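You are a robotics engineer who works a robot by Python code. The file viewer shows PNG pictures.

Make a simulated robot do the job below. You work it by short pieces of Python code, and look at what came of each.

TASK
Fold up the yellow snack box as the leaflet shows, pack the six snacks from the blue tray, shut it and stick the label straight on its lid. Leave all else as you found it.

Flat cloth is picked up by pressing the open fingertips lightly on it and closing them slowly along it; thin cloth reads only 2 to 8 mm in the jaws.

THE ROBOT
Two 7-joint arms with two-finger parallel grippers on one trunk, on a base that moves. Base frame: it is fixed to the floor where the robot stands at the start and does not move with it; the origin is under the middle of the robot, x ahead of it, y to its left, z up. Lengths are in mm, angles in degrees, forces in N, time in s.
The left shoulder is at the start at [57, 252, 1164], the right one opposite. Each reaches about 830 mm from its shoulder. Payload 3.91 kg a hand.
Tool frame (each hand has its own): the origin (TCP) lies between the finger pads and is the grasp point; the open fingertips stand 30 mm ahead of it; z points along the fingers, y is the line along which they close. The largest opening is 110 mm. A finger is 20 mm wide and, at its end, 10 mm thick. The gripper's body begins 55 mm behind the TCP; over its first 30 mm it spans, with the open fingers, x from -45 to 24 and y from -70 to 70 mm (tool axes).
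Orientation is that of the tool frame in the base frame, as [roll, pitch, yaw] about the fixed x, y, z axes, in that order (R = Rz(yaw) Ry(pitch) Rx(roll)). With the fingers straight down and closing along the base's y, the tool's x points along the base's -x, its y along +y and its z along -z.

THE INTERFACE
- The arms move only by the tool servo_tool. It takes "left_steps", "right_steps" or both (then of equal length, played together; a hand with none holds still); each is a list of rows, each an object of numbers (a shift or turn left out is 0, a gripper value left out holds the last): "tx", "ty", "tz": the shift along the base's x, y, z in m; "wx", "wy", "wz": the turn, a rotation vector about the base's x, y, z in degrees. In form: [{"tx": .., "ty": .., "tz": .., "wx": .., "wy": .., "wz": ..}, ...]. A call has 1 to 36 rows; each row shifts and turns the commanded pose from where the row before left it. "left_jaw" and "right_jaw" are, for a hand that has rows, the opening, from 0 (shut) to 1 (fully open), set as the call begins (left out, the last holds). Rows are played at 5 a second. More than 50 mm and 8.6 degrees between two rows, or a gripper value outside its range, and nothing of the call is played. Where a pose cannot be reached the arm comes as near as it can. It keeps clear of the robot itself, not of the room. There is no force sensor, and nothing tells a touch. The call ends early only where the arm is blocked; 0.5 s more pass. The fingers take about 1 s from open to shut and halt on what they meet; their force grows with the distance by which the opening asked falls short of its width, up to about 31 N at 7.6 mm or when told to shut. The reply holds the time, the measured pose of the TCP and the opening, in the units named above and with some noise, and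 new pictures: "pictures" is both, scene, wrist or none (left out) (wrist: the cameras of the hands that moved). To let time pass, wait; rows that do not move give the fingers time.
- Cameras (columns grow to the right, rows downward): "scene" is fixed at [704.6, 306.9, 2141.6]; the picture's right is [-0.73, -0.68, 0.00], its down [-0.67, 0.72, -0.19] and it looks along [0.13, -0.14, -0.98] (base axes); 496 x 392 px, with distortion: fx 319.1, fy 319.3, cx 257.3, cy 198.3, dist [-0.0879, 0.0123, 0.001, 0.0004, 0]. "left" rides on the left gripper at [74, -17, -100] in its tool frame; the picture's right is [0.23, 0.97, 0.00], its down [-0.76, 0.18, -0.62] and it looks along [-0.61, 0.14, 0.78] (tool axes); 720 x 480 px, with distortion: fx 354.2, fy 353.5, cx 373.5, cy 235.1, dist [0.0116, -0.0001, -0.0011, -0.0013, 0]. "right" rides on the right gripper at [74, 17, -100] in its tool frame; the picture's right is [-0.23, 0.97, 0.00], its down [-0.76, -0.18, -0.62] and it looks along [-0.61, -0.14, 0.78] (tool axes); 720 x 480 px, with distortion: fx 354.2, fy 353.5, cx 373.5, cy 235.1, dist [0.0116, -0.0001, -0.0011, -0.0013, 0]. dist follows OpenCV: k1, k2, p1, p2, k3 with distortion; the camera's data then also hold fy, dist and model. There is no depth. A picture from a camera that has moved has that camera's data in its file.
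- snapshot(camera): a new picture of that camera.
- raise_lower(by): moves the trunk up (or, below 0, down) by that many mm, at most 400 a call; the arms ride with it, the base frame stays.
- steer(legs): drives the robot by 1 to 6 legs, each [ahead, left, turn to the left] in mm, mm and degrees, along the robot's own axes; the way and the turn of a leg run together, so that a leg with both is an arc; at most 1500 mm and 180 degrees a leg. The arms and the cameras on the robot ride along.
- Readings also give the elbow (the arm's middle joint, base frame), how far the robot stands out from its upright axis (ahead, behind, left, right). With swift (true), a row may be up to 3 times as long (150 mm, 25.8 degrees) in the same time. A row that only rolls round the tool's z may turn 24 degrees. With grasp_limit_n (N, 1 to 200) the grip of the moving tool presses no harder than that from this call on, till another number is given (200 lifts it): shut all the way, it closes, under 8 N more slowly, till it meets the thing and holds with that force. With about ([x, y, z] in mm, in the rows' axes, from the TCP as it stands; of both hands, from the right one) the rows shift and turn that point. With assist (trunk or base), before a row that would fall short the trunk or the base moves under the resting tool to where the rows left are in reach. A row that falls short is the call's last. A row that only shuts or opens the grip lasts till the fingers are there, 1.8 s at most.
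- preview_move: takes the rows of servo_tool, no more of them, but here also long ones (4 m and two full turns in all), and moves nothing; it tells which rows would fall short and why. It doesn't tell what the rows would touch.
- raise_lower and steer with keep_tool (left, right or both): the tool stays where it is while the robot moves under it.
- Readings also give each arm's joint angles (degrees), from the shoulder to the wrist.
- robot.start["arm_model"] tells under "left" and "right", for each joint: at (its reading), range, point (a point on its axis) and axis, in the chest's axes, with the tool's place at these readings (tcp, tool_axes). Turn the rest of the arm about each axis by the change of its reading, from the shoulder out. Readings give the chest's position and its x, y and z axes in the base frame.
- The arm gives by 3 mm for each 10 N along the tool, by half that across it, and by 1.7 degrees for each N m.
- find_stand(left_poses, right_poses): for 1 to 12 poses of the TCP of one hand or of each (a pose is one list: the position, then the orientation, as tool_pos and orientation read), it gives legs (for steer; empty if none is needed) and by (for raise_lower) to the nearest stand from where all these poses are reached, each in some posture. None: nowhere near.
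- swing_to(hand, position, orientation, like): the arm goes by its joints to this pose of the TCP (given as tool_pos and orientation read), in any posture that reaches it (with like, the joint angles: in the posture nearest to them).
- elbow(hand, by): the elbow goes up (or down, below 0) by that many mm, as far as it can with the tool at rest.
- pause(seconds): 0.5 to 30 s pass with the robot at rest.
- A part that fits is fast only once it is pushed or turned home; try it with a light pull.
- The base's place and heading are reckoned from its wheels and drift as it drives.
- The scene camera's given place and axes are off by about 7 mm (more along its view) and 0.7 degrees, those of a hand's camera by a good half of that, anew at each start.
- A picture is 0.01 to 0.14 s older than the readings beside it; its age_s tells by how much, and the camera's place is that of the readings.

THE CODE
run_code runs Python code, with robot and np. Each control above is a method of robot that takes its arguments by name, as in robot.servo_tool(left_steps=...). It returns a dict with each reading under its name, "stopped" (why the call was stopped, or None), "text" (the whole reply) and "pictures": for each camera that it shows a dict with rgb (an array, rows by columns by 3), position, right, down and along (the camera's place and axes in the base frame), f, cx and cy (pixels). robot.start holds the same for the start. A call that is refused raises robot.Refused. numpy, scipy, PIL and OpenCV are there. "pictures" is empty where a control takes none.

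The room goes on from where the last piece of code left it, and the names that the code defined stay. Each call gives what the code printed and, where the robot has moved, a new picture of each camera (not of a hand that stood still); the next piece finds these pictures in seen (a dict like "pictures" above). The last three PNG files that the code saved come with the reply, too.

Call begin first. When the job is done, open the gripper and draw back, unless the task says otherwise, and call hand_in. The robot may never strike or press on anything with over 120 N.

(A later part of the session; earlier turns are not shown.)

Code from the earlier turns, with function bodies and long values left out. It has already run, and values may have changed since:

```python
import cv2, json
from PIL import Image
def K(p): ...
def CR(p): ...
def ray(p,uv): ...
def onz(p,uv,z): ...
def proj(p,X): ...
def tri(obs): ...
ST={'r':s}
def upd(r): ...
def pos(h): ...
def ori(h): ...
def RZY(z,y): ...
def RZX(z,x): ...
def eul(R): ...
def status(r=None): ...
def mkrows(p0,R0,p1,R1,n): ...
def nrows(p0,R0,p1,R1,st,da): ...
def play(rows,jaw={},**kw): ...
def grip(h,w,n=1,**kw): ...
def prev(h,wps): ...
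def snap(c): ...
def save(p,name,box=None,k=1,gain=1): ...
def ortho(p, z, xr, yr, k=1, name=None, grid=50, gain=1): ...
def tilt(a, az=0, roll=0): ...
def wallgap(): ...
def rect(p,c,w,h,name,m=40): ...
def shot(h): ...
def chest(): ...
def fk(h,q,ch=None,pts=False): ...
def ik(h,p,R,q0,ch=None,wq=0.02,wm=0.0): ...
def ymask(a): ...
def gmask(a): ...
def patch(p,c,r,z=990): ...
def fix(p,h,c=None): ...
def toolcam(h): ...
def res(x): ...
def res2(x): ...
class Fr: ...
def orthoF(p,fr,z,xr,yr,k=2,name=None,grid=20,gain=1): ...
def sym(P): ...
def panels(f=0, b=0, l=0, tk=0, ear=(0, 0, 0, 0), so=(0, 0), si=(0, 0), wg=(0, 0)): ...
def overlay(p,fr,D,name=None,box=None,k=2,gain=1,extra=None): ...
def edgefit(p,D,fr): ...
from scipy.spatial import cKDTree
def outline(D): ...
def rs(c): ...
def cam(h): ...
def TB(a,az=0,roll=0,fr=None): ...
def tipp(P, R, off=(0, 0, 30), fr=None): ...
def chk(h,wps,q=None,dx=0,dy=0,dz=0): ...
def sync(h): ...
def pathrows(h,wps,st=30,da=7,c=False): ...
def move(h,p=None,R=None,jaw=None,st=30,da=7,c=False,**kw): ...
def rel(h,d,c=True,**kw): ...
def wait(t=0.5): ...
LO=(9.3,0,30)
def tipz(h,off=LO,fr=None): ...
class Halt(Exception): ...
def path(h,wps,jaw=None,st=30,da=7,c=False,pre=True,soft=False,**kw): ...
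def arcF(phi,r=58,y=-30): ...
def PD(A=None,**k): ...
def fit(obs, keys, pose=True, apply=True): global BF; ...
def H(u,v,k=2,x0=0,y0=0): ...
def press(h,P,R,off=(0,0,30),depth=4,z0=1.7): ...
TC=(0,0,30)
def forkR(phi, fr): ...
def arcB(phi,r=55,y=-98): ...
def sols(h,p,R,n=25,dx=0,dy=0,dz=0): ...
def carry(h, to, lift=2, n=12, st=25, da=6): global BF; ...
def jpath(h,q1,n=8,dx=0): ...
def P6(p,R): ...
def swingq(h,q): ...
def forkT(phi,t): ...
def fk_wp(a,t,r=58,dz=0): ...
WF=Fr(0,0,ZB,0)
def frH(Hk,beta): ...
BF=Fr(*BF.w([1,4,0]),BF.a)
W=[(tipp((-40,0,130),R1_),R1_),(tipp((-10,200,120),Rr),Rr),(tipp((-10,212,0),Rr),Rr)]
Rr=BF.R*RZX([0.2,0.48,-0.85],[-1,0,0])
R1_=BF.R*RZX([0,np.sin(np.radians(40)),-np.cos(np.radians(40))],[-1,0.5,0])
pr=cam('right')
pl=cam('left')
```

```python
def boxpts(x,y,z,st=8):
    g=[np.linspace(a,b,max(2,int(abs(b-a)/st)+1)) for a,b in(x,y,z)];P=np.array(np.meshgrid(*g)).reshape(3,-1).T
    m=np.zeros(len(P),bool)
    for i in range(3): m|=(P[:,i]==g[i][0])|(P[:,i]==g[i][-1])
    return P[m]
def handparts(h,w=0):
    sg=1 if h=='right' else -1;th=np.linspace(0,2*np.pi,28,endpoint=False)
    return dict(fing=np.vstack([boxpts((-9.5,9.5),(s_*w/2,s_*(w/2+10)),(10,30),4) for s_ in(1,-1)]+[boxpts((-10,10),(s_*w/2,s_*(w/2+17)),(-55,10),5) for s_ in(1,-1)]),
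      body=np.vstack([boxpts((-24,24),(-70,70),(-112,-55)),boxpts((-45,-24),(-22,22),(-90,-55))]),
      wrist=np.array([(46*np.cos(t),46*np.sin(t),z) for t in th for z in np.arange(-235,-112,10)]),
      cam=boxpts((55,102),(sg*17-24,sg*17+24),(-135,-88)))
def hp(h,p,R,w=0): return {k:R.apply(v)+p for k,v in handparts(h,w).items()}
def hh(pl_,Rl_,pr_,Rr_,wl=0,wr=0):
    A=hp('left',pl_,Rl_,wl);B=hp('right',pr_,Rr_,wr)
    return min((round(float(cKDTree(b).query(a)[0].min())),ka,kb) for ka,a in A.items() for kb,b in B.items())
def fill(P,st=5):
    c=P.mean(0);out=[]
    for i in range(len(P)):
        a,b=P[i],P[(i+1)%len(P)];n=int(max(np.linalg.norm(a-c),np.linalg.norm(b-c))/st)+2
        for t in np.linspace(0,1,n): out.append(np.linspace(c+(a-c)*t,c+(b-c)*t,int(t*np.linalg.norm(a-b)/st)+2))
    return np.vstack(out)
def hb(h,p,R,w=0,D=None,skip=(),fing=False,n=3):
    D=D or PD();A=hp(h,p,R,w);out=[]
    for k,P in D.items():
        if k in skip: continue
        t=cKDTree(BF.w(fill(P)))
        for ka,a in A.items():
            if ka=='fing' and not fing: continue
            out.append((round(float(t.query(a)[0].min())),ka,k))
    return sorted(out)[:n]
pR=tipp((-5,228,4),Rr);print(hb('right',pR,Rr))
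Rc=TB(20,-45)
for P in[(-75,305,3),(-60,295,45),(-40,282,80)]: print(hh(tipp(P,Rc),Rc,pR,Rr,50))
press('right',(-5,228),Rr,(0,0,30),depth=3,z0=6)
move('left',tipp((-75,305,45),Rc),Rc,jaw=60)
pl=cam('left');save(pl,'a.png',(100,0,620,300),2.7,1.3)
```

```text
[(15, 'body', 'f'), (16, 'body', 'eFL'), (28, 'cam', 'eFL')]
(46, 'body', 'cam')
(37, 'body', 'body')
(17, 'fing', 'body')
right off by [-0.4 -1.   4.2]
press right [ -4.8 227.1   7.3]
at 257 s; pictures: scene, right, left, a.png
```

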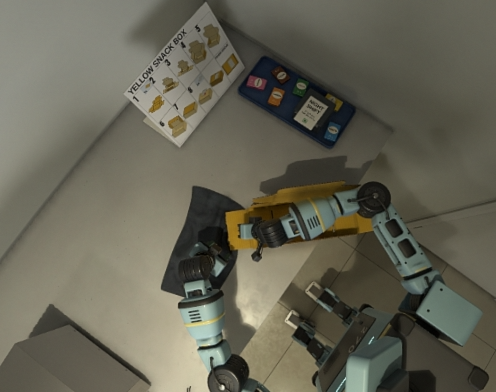

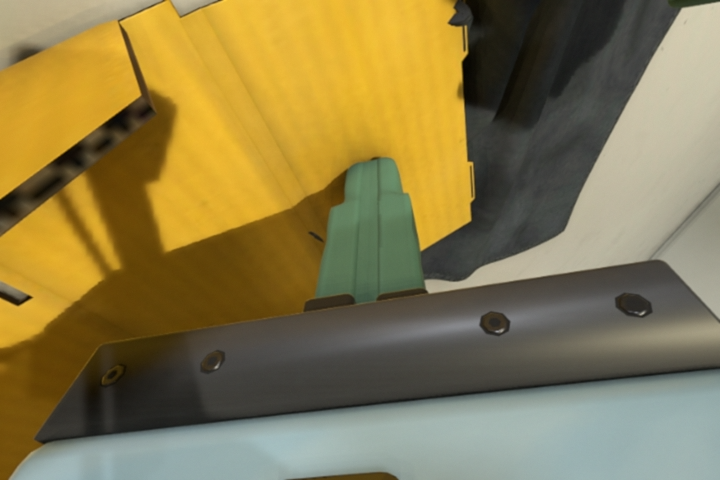

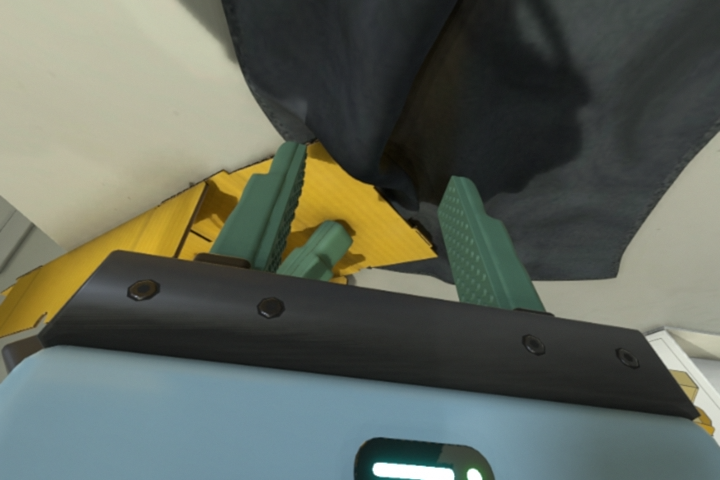

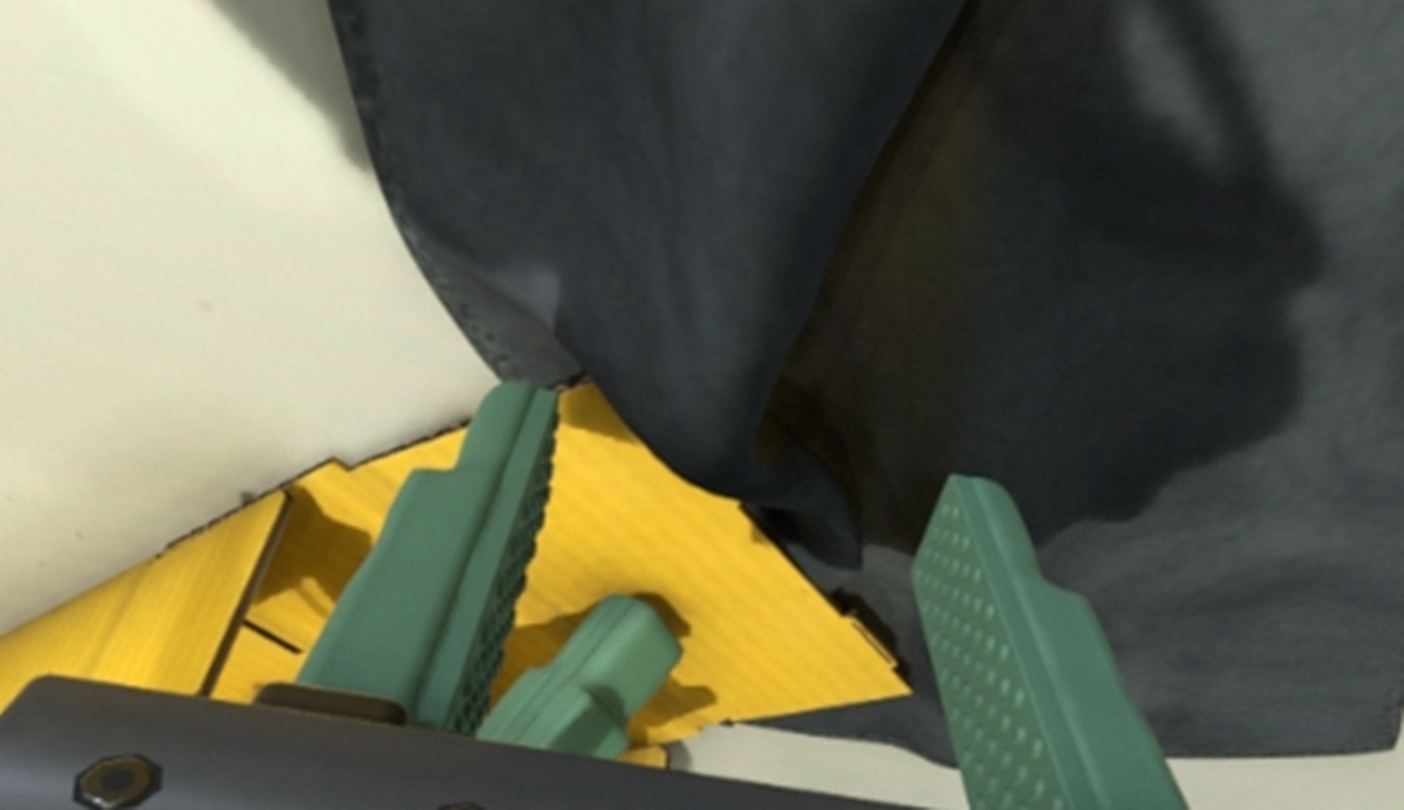

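```python
move('left',tipp((-76,306,2),Rc,LO),Rc,st=10);grip('left',30);grip('left',0);print(ST['r']['left_width']);sync('left')
for P in[(-70,302,25),(-58,292,48)]:
    move('left',tipp(P,Rc,LO),Rc,c=True,st=6);print(tipz('left'),ST['r']['left_width'],tipz('right',TC))
pr=cam('right');save(pr,'a.png',(300,0,720,240),3,1.4)
pl=cam('left');save(pl,'b.png',(150,50,570,300),3,1.4)
```

```text
3.7
[-68.5 300.6  26.1] 3.7 [ -4.8 227.5   7.8]
[-55.2 290.4  48. ] 3.7 [ -5.1 228.1   8.2]
at 265 s; pictures: scene, left, a.png, b.png
```

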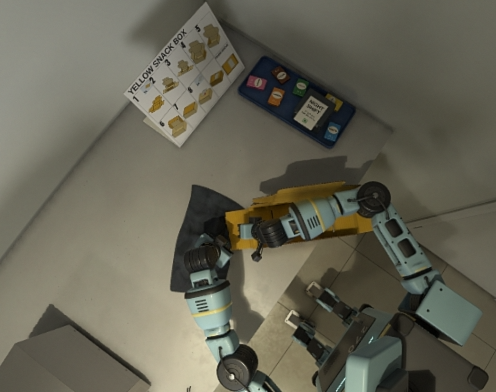

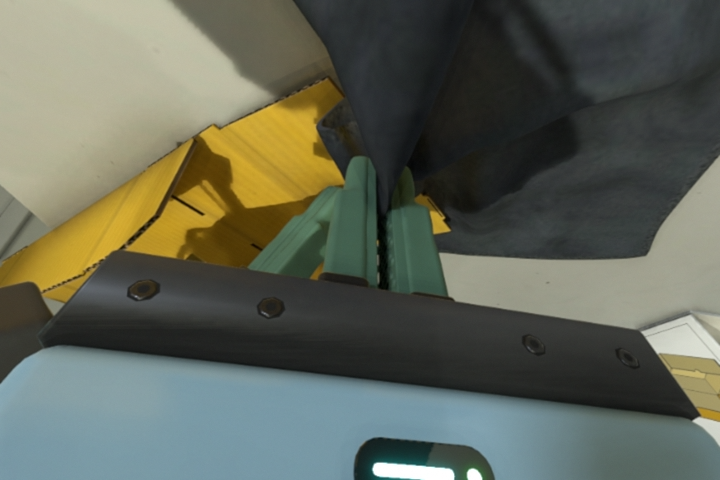

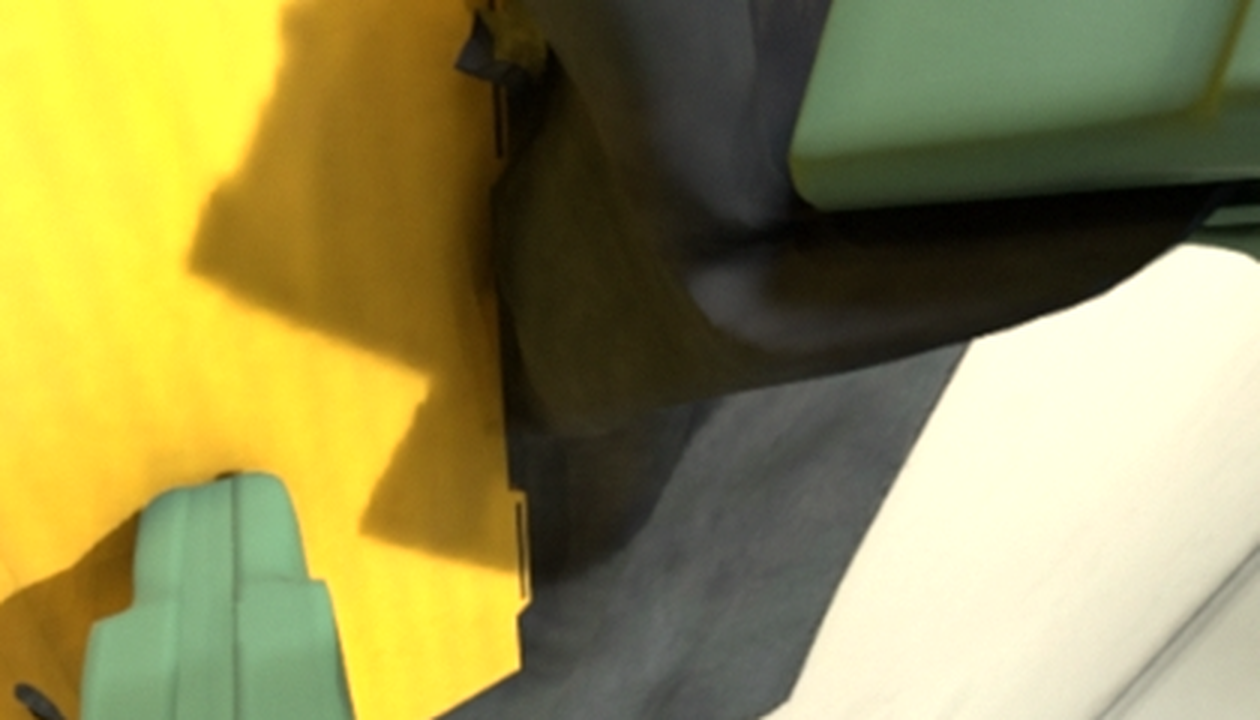

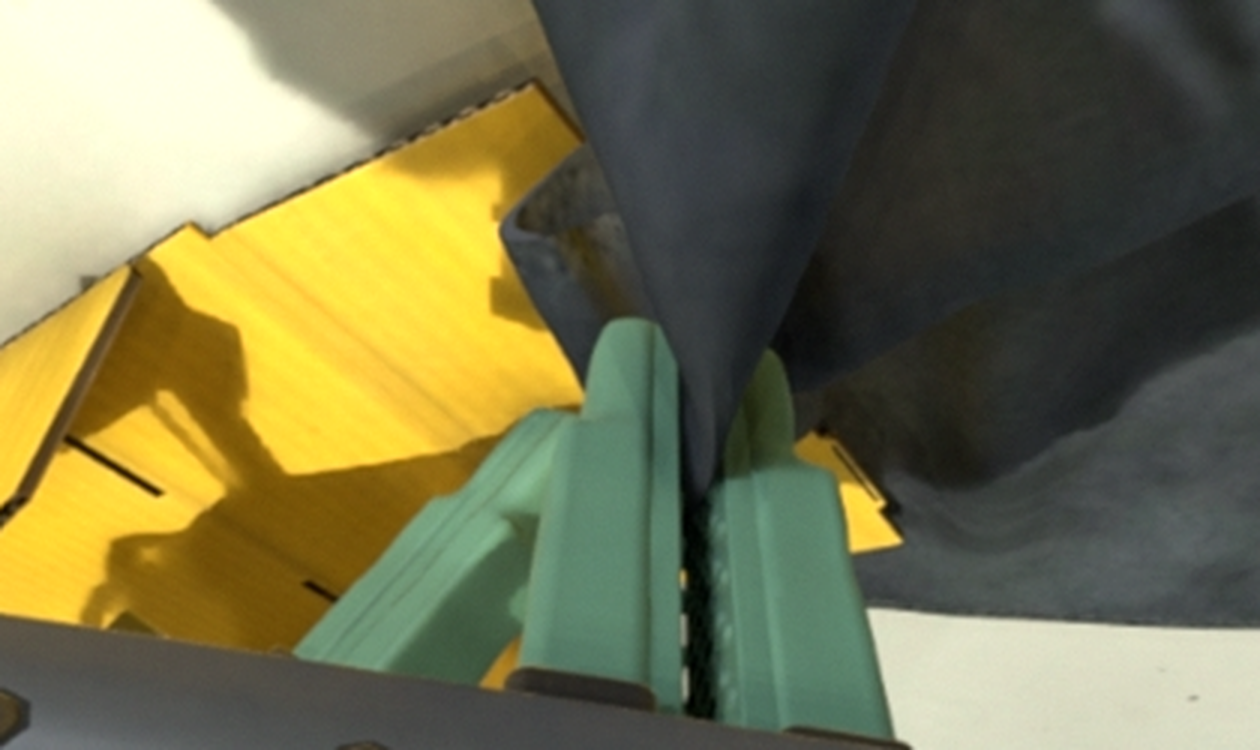

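```python
ims=[]
for P in[(-52,287,62),(-50,287,72),(-50,288,82)]:
    move('left',tipp(P,Rc,LO),Rc,c=True,st=4);print(tipz('left'),ST['r']['left_width'],tipz('right',TC))
    pr=cam('right');ims.append(cv2.resize(np.clip(pr['rgb'][0:260,280:620]*1.4,0,255).astype(np.uint8),None,fx=1.6,fy=1.6,interpolation=cv2.INTER_CUBIC))
Image.fromarray(np.hstack(ims)).save('a.png')
```

```text
[-49.1 285.9  62.3] 3.7 [ -5.2 228.2   8.7]
[-48.2 285.6  74.2] 3.7 [ -5.1 228.3   8.4]
[-47.  287.9  82.2] 3.7 [ -5.3 228.3   8.6]
at 271 s; pictures: scene, left, a.png
```

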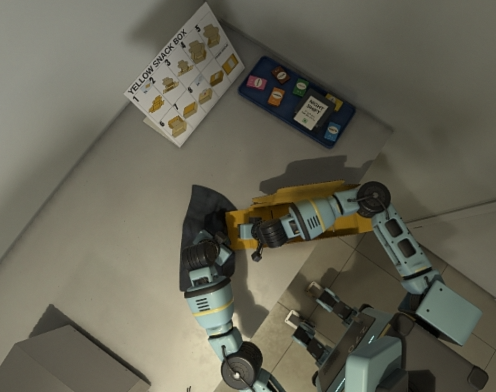

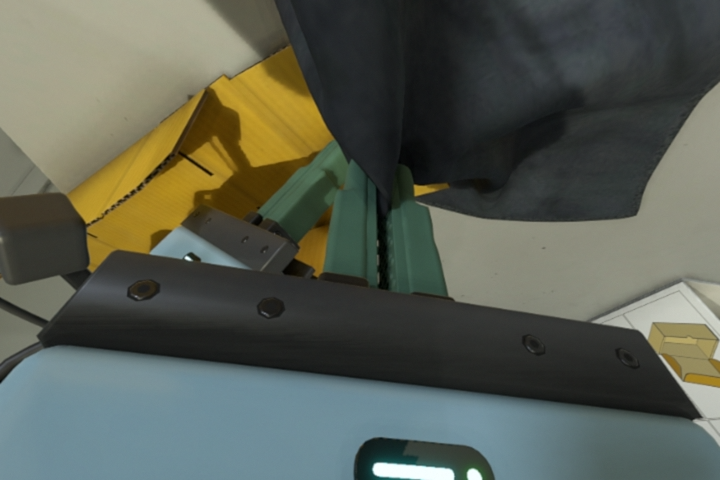

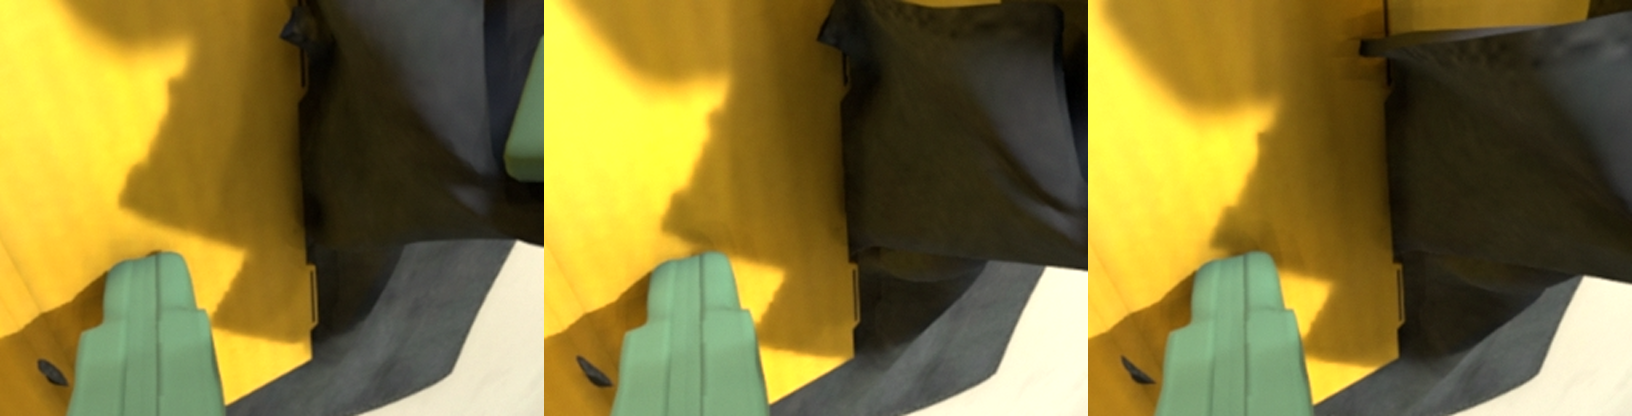

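```python
ims=[]
for P in[(-48,288,90),(-46,289,98),(-44,290,106)]:
    move('left',tipp(P,Rc,LO),Rc,c=True,st=3);print(tipz('left'),ST['r']['left_width'],tipz('right',TC))
    pr=cam('right');ims.append(cv2.resize(np.clip(pr['rgb'][0:260,280:620]*1.4,0,255).astype(np.uint8),None,fx=1.6,fy=1.6,interpolation=cv2.INTER_CUBIC))
Image.fromarray(np.hstack(ims)).save('a.png')
```

```text
[-47.3 286.7  89.7] 3.7 [ -5.5 228.5   9.7]
[-44.9 288.2  97.8] 3.7 [ -6.2 228.6  12.4]
[-42.6 289.5 106.7] 3.7 [ -6.1 229.   12.2]
at 281 s; pictures: scene, left, a.png
```

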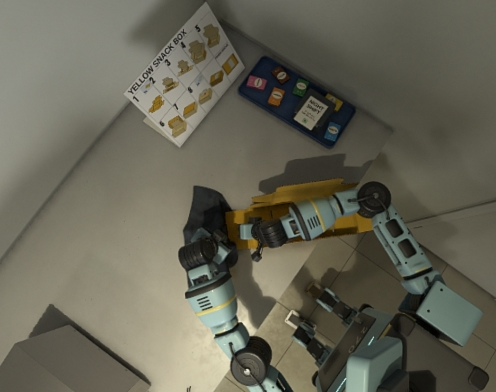

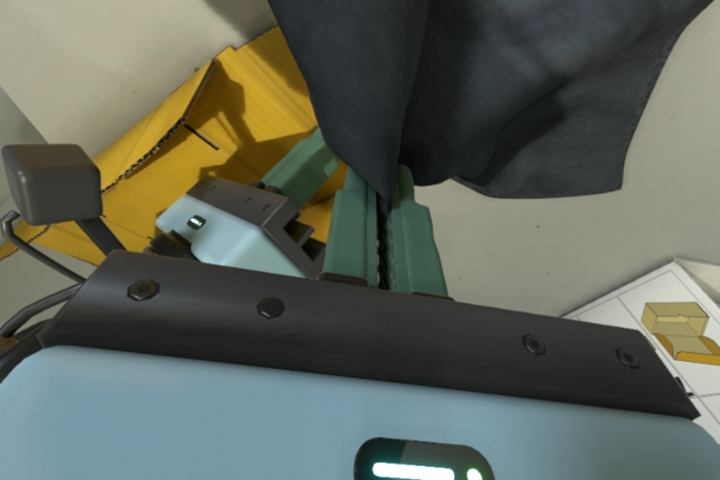

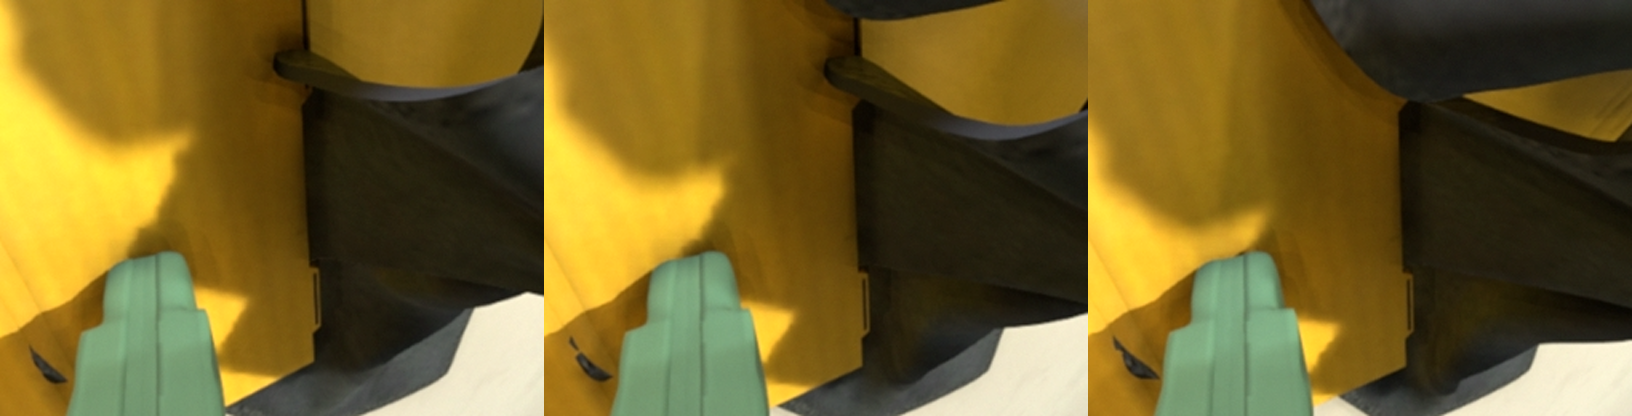

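```python
ims=[]
def addr():
    pr=cam('right');ims.append(cv2.resize(np.clip(pr['rgb'][0:260,280:620]*1.4,0,255).astype(np.uint8),None,fx=1.6,fy=1.6,interpolation=cv2.INTER_CUBIC))
move('left',tipp((-50,325,70),Rc,LO),Rc,c=True,st=6);print(tipz('left'),ST['r']['left_width'],tipz('right',TC));addr()
move('right',tipp((-5,228,16),Rr),Rr,c=True,st=4);addr()
move('right',tipp((-5,222,35),Rr),Rr,c=True,st=6);addr()
Image.fromarray(np.hstack(ims)).save('a.png')
```

```text
Traceback (most recent call last):
  File "code68", line 4, in <module>
    move('left',tipp((-50,325,70),Rc,LO),Rc,c=True,st=6);print(tipz('left'),ST['r']['left_width'],tipz('right',TC));addr()
    ~~~~^^^^^^^^^^^^^^^^^^^^^^^^^^^^^^^^^^^^^^^^^^^^^^^^
  File "code19", line 16, in move
    r=path(h,[(p,R)],jaw,st,da,c,**kw)
  File "code22", line 7, in path
    CMD[h]=old;raise Halt('preview: '+t)
               ^^^^^^^^^^^^^^^^^^^^^^^^^
Halt: preview: left hand would fall short: row 5, 8 (row 5: the arm is stretched; short by 7.0 mm and 0.0 degrees; the last pose is in reach with the trunk moved by -50.0 mm; with assist the robot looks for a place from which the rows are in reach)
at 281 s; pictures: scene
```

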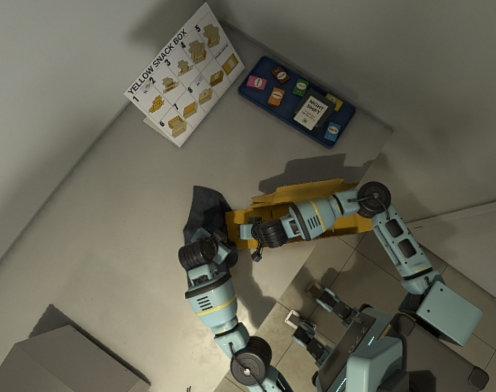

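```python
status()
move('left',tipp((-70,305,65),Rc,LO),Rc,c=True,st=6);print(tipz('left'),ST['r']['left_width'],tipz('right',TC));addr()
move('right',tipp((-5,228,16),Rr),Rr,c=True,st=4);addr()
move('right',tipp((-5,222,35),Rr),Rr,c=True,st=6);addr()
Image.fromarray(np.hstack(ims)).save('a.png')
```

```text
left [822.0, 359.9, 1130.5] [-179.7, 20.3, 95.1] w 3.7 q [100.1, -12.3, -73.7, 18.3, 93.4, -87.3, -60.5] el [523.0, 518.3, 1276.0]
right [797.1, 280.9, 1030.1] [149.5, 9.9, 134.2] w 0.0 q [89.4, 32.7, -89.5, 93.0, -119.4, 62.1, -64.0] el [560.3, -37.4, 1213.2]
stopped None base [220.1, 336.1, 6.4] chest [204.6, 333.3, 1259.6] t 280.8
[-68.9 305.1  66. ] 3.7 [ -5.2 228.4   7.7]
at 288 s; pictures: scene, right, left, a.png
```

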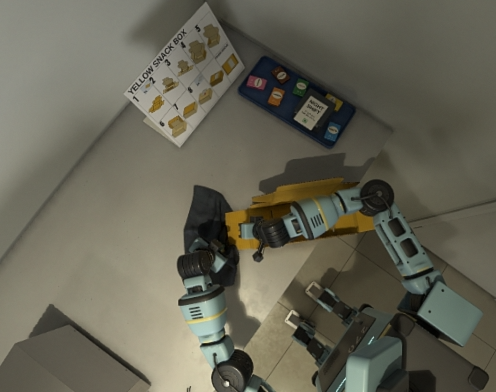

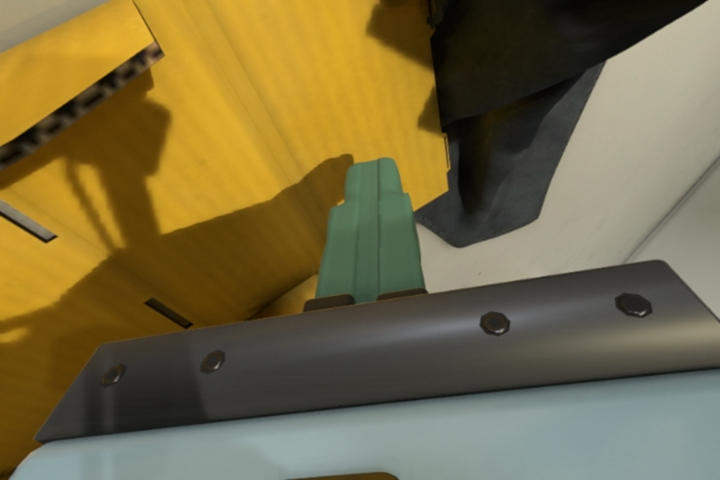

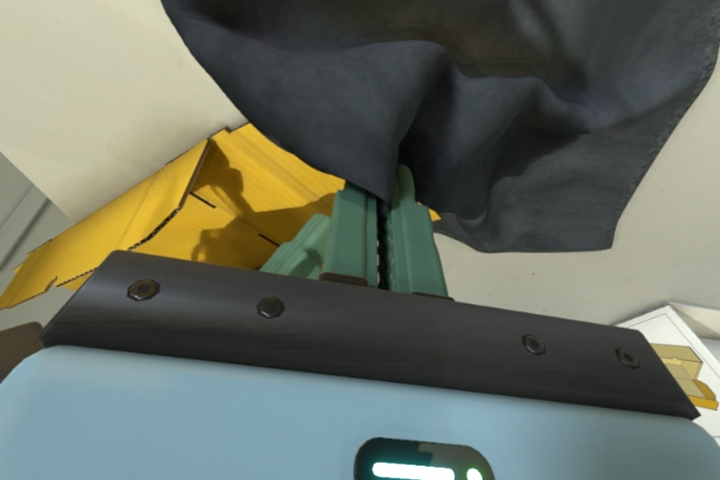

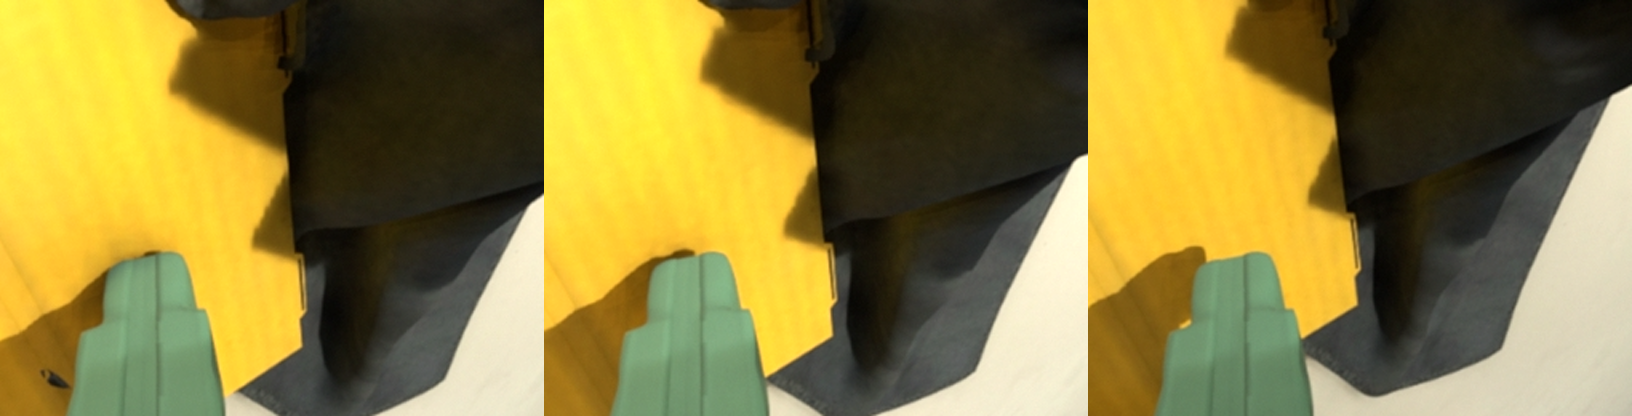

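```python
upd(robot.steer(legs=[[70,-25,0]],keep_tool='both'));status();print(wallgap());sync('left');sync('right')
ims=[]
press('right',(-15,212),Rr,(0,0,30),depth=2,z0=6);addr()
for P in[(-30,315,70),(5,315,68),(25,322,60)]:
    print(hh(tipp(P,Rc,LO),Rc,pos('right'),Rr))
    move('left',tipp(P,Rc,LO),Rc,c=True,st=6);print(tipz('left'),ST['r']['left_width'],tipz('right',TC));addr()
Image.fromarray(np.vstack([np.hstack(ims[:2]),np.hstack(ims[2:])])).save('a.png')
```

```text
left [810.9, 388.6, 1091.4] [-179.8, 20.6, 94.9] w 3.7 q [90.5, 15.7, -75.7, 73.2, 91.5, -83.0, -35.3] el [585.3, 665.7, 1219.4]
right [790.9, 277.4, 1053.0] [150.1, 10.1, 134.2] w 0.0 q [92.0, 35.5, -90.0, 110.4, -122.2, 70.6, -50.8] el [628.0, -67.5, 1226.4]
stopped None base [291.5, 320.3, 6.5] chest [275.2, 316.9, 1258.9] t 293.2
318
press right [-15.  211.7   5.7]
(54, 'body', 'body')
[-31.6 316.2  68.1] 3.7 [-15.  211.7   5.8]
(51, 'body', 'body')
[  4.  315.7  66. ] 3.7 [-12.9 212.    6.7]
(53, 'body', 'body')
[ 23.  323.4  57.7] 3.7 [-13.  212.1   6.7]
at 302 s; pictures: scene, right, left, a.png
```

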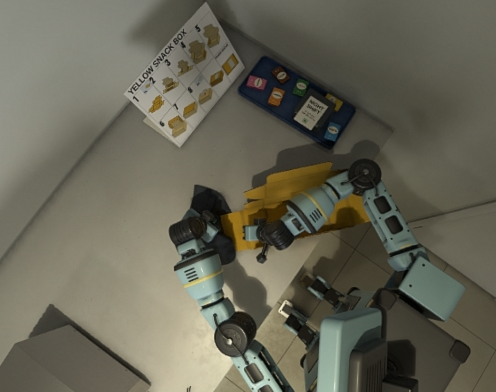

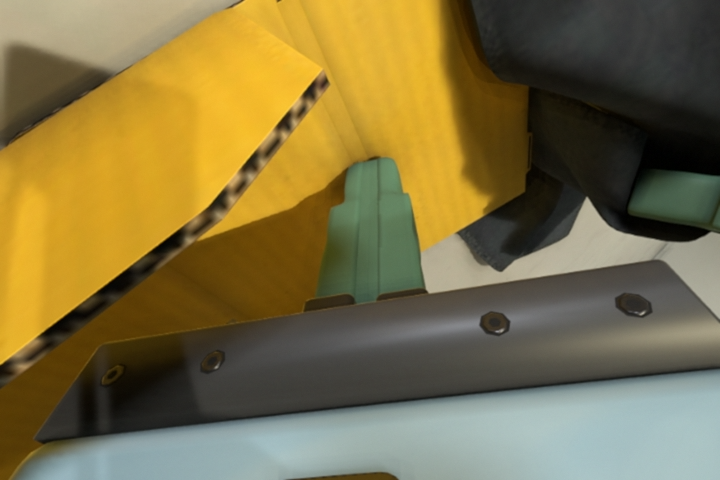

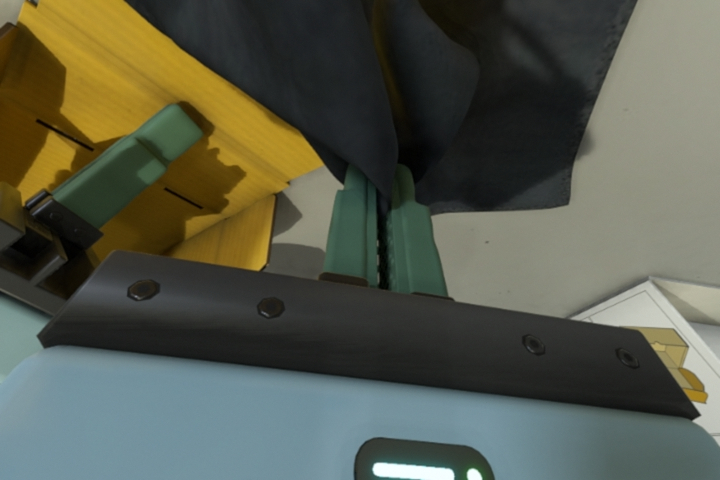

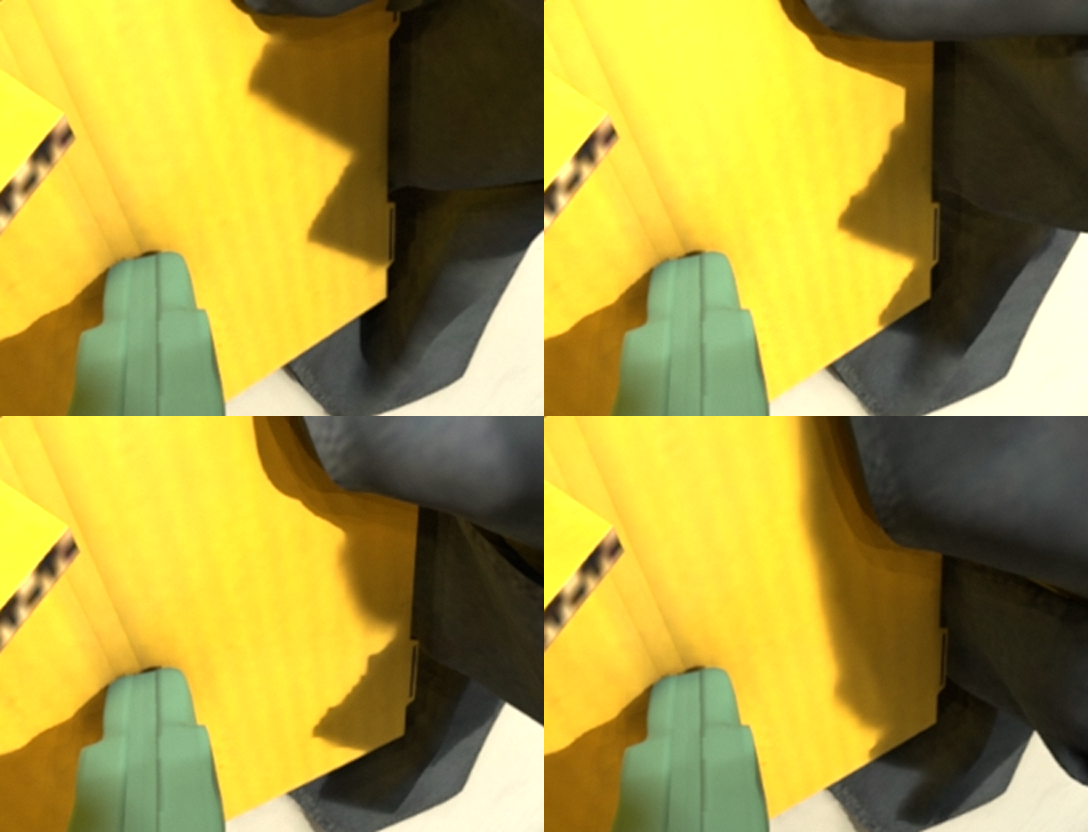

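```python
upd(robot.elbow(hand='right',by=130));print(ST['r']['right_elbow'],BF.l(ST['r']['right_elbow']),ST['r']['right_joint angles'],tipz('right',TC))
ims=[];addr()
for P in[(15,345,55),(5,370,48),(-10,400,45)]:
    move('left',tipp(P,Rc,LO),Rc,c=True,st=6);print(tipz('left'),ST['r']['left_width'],tipz('right',TC));addr()
Image.fromarray(np.vstack([np.hstack(ims[:2]),np.hstack(ims[2:])])).save('a.png')
```

```text
[632.4, -30.2, 1345.7] [  61.8 -129.9  353.2] [117.8, 27.7, -126.9, 112.3, -119.7, 45.8, -30.5] [-15.7 212.4   6.1]
[ 15.  346.3  55.3] 3.7 [-15.7 212.4   6.6]
Traceback (most recent call last):
  File "code71", line 4, in <module>
    move('left',tipp(P,Rc,LO),Rc,c=True,st=6);print(tipz('left'),ST['r']['left_width'],tipz('right',TC));addr()
    ~~~~^^^^^^^^^^^^^^^^^^^^^^^^^^^^^^^^^^^^^
  File "code19", line 16, in move
    r=path(h,[(p,R)],jaw,st,da,c,**kw)
  File "code22", line 7, in path
    CMD[h]=old;raise Halt('preview: '+t)
               ^^^^^^^^^^^^^^^^^^^^^^^^^
Halt: preview: left hand would fall short: row 3 (row 3: the arm is stretched; short by 5.0 mm and 0.0 degrees; the last pose is in reach with the trunk moved by -50.0 mm; with assist the robot looks for a place from which the rows are in reach)
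at 307 s; pictures: scene, left
```

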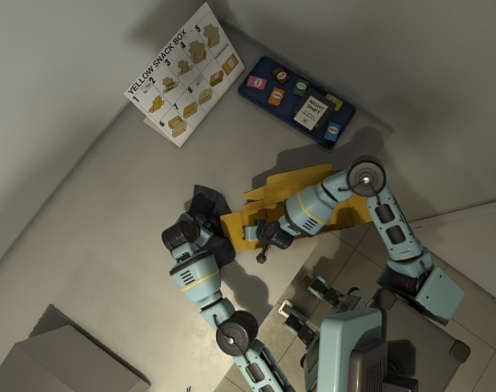

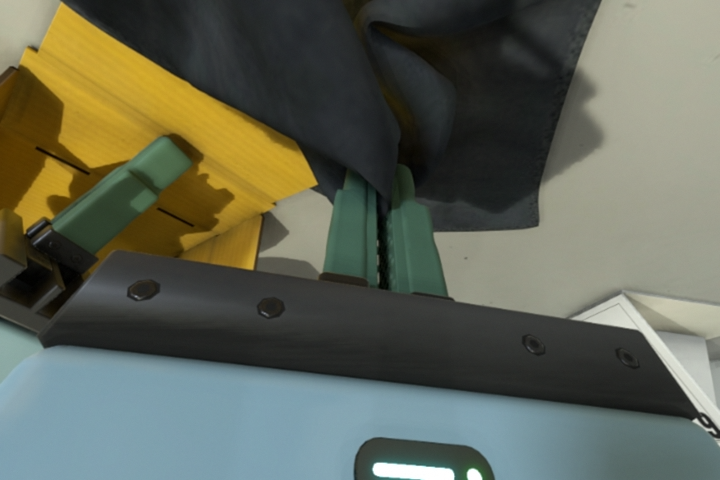

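```python
Rc2=TB(36,-15)
ims=ims[-1:]
for P in[(0,370,50),(-15,400,48),(-30,430,48)]:
    move('left',tipp(P,Rc2,LO),Rc2,c=True,st=6,da=4);print(tipz('left'),ST['r']['left_width'],tipz('right',TC));addr()
Image.fromarray(np.vstack([np.hstack(ims[:2]),np.hstack(ims[2:])])).save('a.png')
```

```text
[  1.1 371.2  48. ] 3.7 [-15.8 212.5   6.4]
[-16.3 399.   44.4] 3.7 [-13.9 215.4   6.1]
[-30.8 429.9  47.6] 3.5 [-13.8 212.6   5.5]
at 315 s; pictures: scene, left, a.png
```

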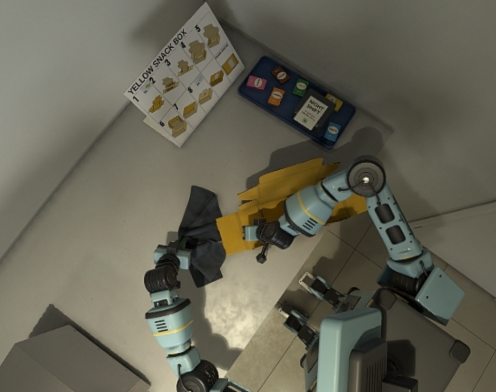

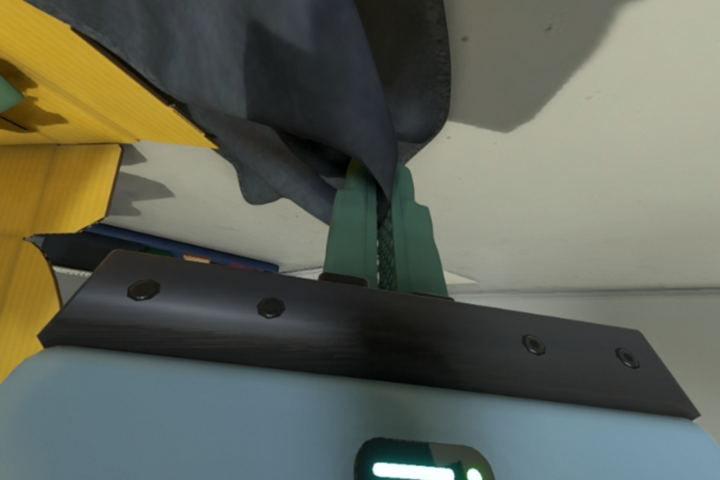

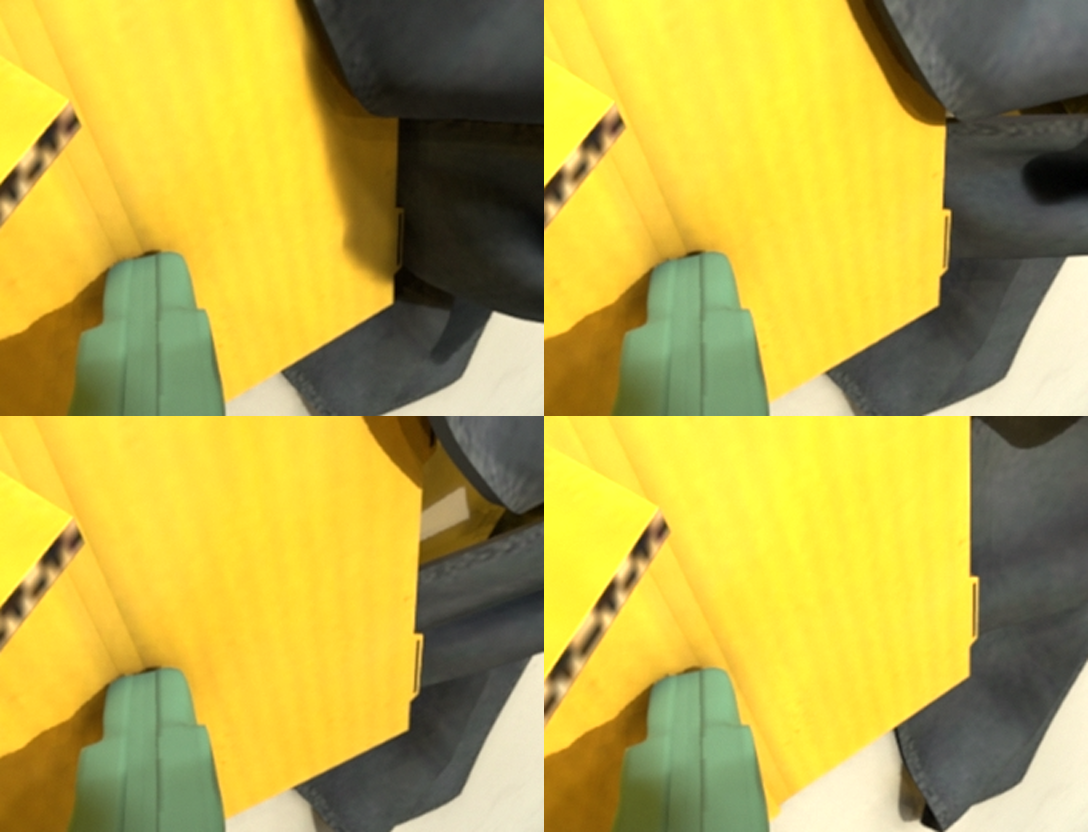

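```python
move('right',tipp((-14,205,6),Rr),Rr,c=True,st=4)
move('left',tipp((-75,480,50),Rc2,LO),Rc2,c=True,st=10);
ims=[];addr()
move('left',tipp((900,640,50),Rc2,LO,WF),Rc2,c=True,st=15);addr()
Image.fromarray(np.hstack(ims)).save('a.png')
move('right',tipp((-25,205,125),Rr),Rr,c=True,st=15)
Rn=tilt(25,-10)
path('right',[([690,300,1190],tilt(25,-20)),([600,260,1200],tilt(15,-10))],jaw=110);status()
ps=fix(snap('scene'),'scene');overlay(ps,BF,PD(),'b.png',(110,130,400,350),5,1.3)
```

```text
left [894.1, 649.1, 1069.6] [-179.9, 35.9, 125.3] w 3.5 q [83.9, 37.0, -66.5, 58.9, 97.6, -70.3, -45.4] el [525.5, 778.9, 1199.2]
right [600.8, 262.7, 1200.1] [-179.8, 15.1, 170.1] w 109.8 q [143.3, 25.9, -107.6, 129.2, -69.5, 75.3, -68.8] el [561.0, -24.4, 1469.7]
stopped None base [291.6, 320.4, 6.5] chest [276.8, 317.8, 1259.2] t 326.1
at 326 s; pictures: scene, right, left, a.png, b.png
```

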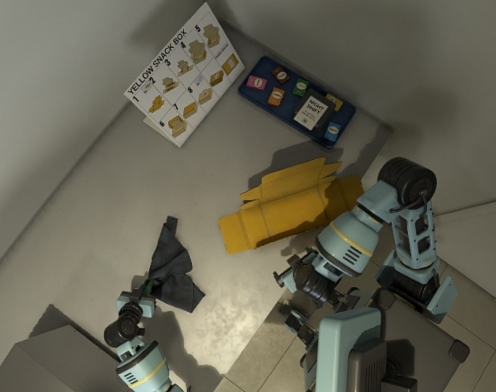

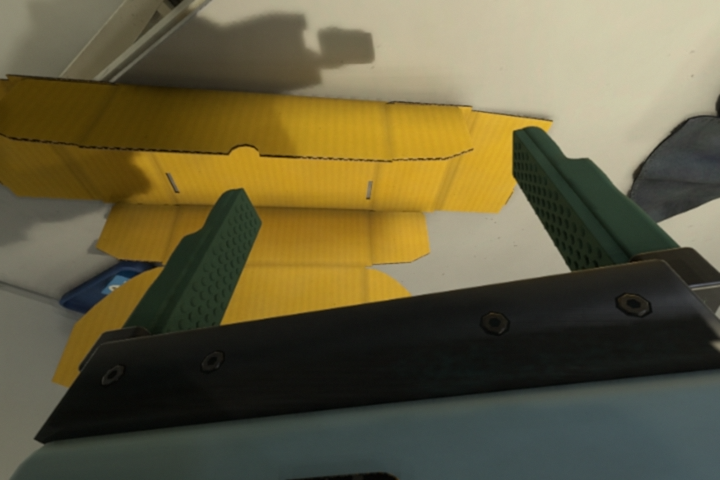

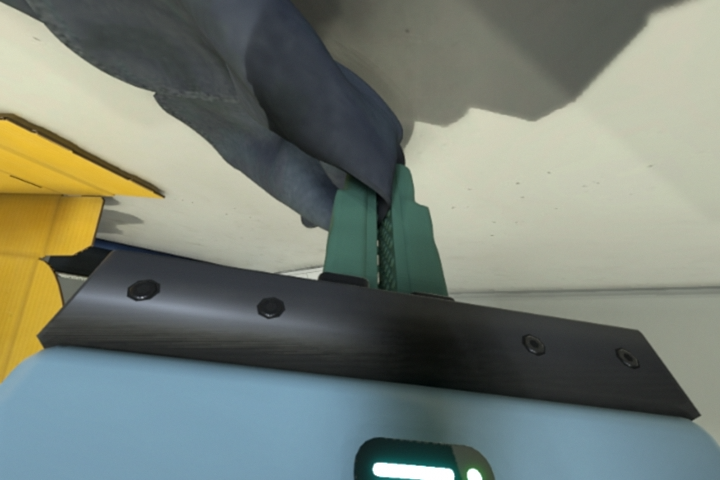

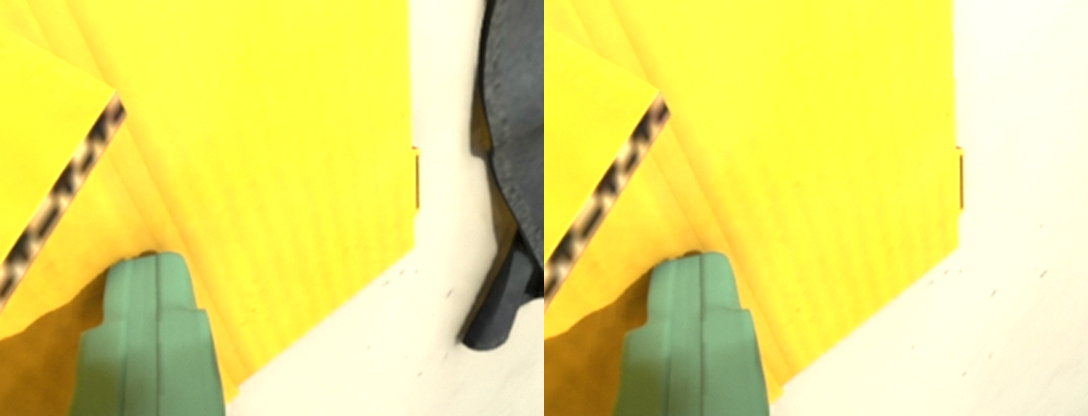

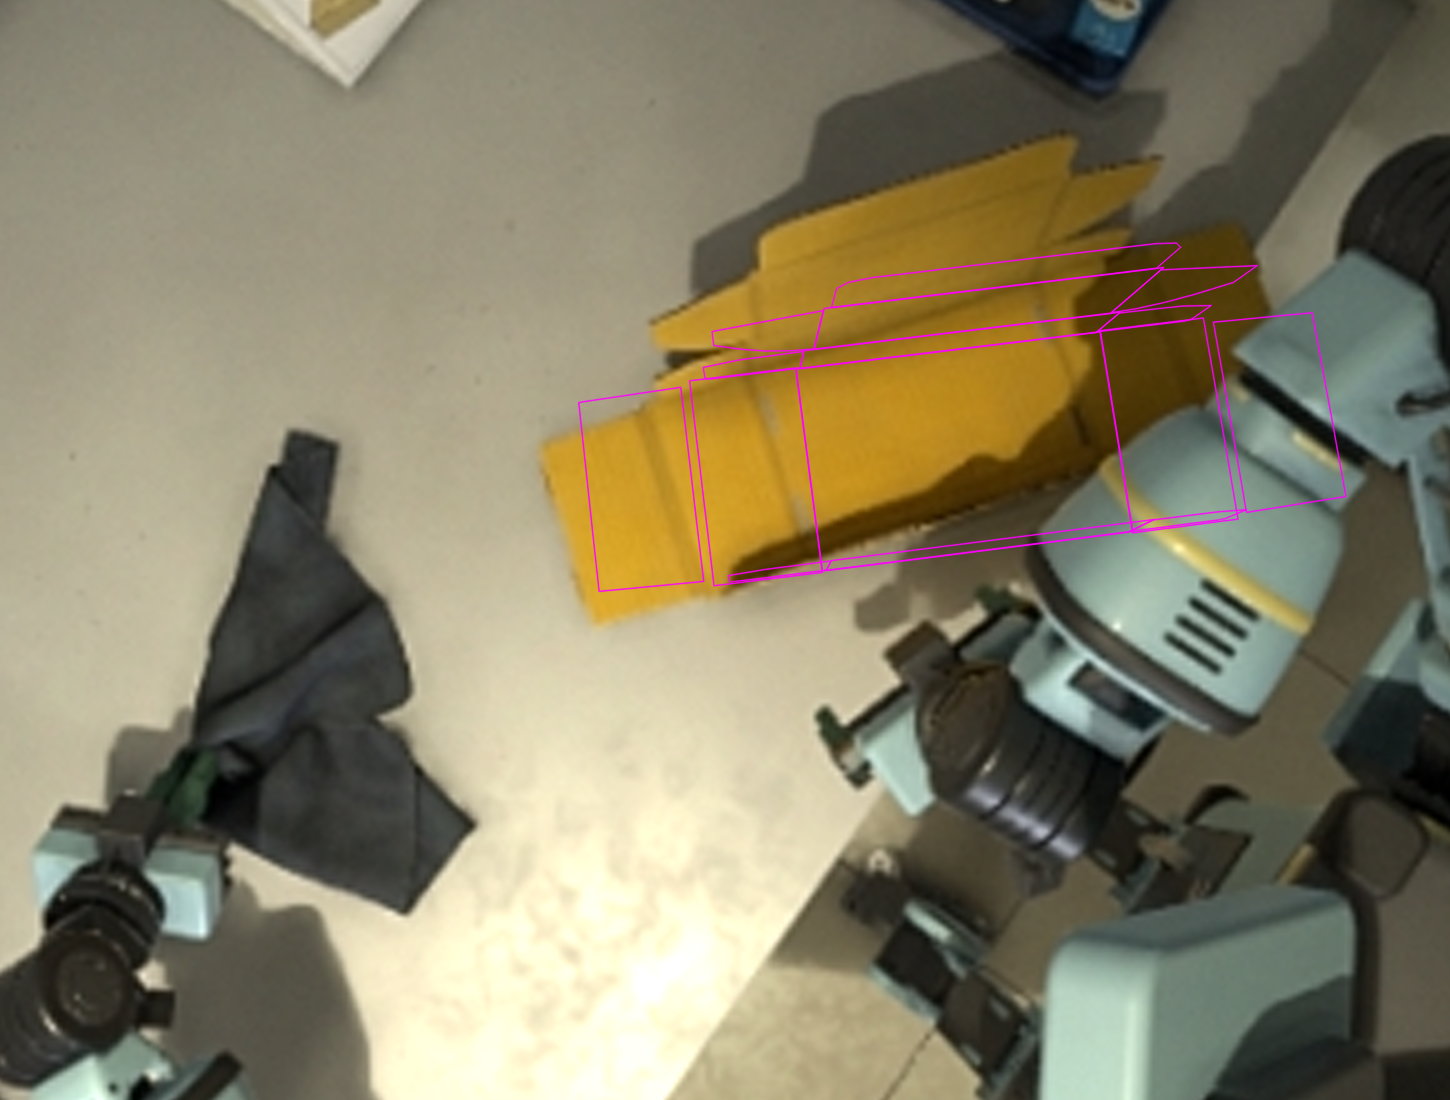

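```python
move('left',tipp((900,720,40),Rc2,LO,WF),Rc2,c=True,st=15)
move('left',tipp((895,740,8),Rc2,LO,WF),Rc2,c=True,st=10);grip('left',50)
move('left',tipp((870,745,100),Rc2,LO,WF),Rc2,c=True,st=20,jaw=110)
move('left',[680,640,1200],tilt(15,-10))
pr=cam('right')
fit([(pr,None,(54,-107,0),(178,193)),(pr,None,(24,-107,0),(168,173)),(pr,None,(54,107,0),(369,198)),(pr,None,(24,107,0),(370,181)),(pr,'iL',1,(552,121)),(pr,'iL',2,(500,212)),(pr,'eBL',3,(429,254)),(pr,'eBR',3,(97,245)),(pr,'f',2,(391,160)),(pr,'wR',5,(54,380))],['f','b','l'])
overlay(pr,BF,PD(),'a.png')
ps=fix(snap('scene'),'scene');overlay(ps,BF,PD(),'b.png',(110,130,400,350),5,1.3)
```

```text
left off by [ 2.1 -3.6 -2. ]
left off by [-2.9  7.3  1.9]
shift [36.4  3.6 10.8] {'f': 88.6, 'b': 82.5, 'l': 1.2} res [-0.5 -0.2 -0.2  0.  -0.3  1.2  0.7  0.5  0.5 -0.9 -1.9 -0.3  0.8 -0.1 -0.4  2.1  1.4  0.2 -0.2  1.5]
at 334 s; pictures: scene, left, a.png, b.png
```

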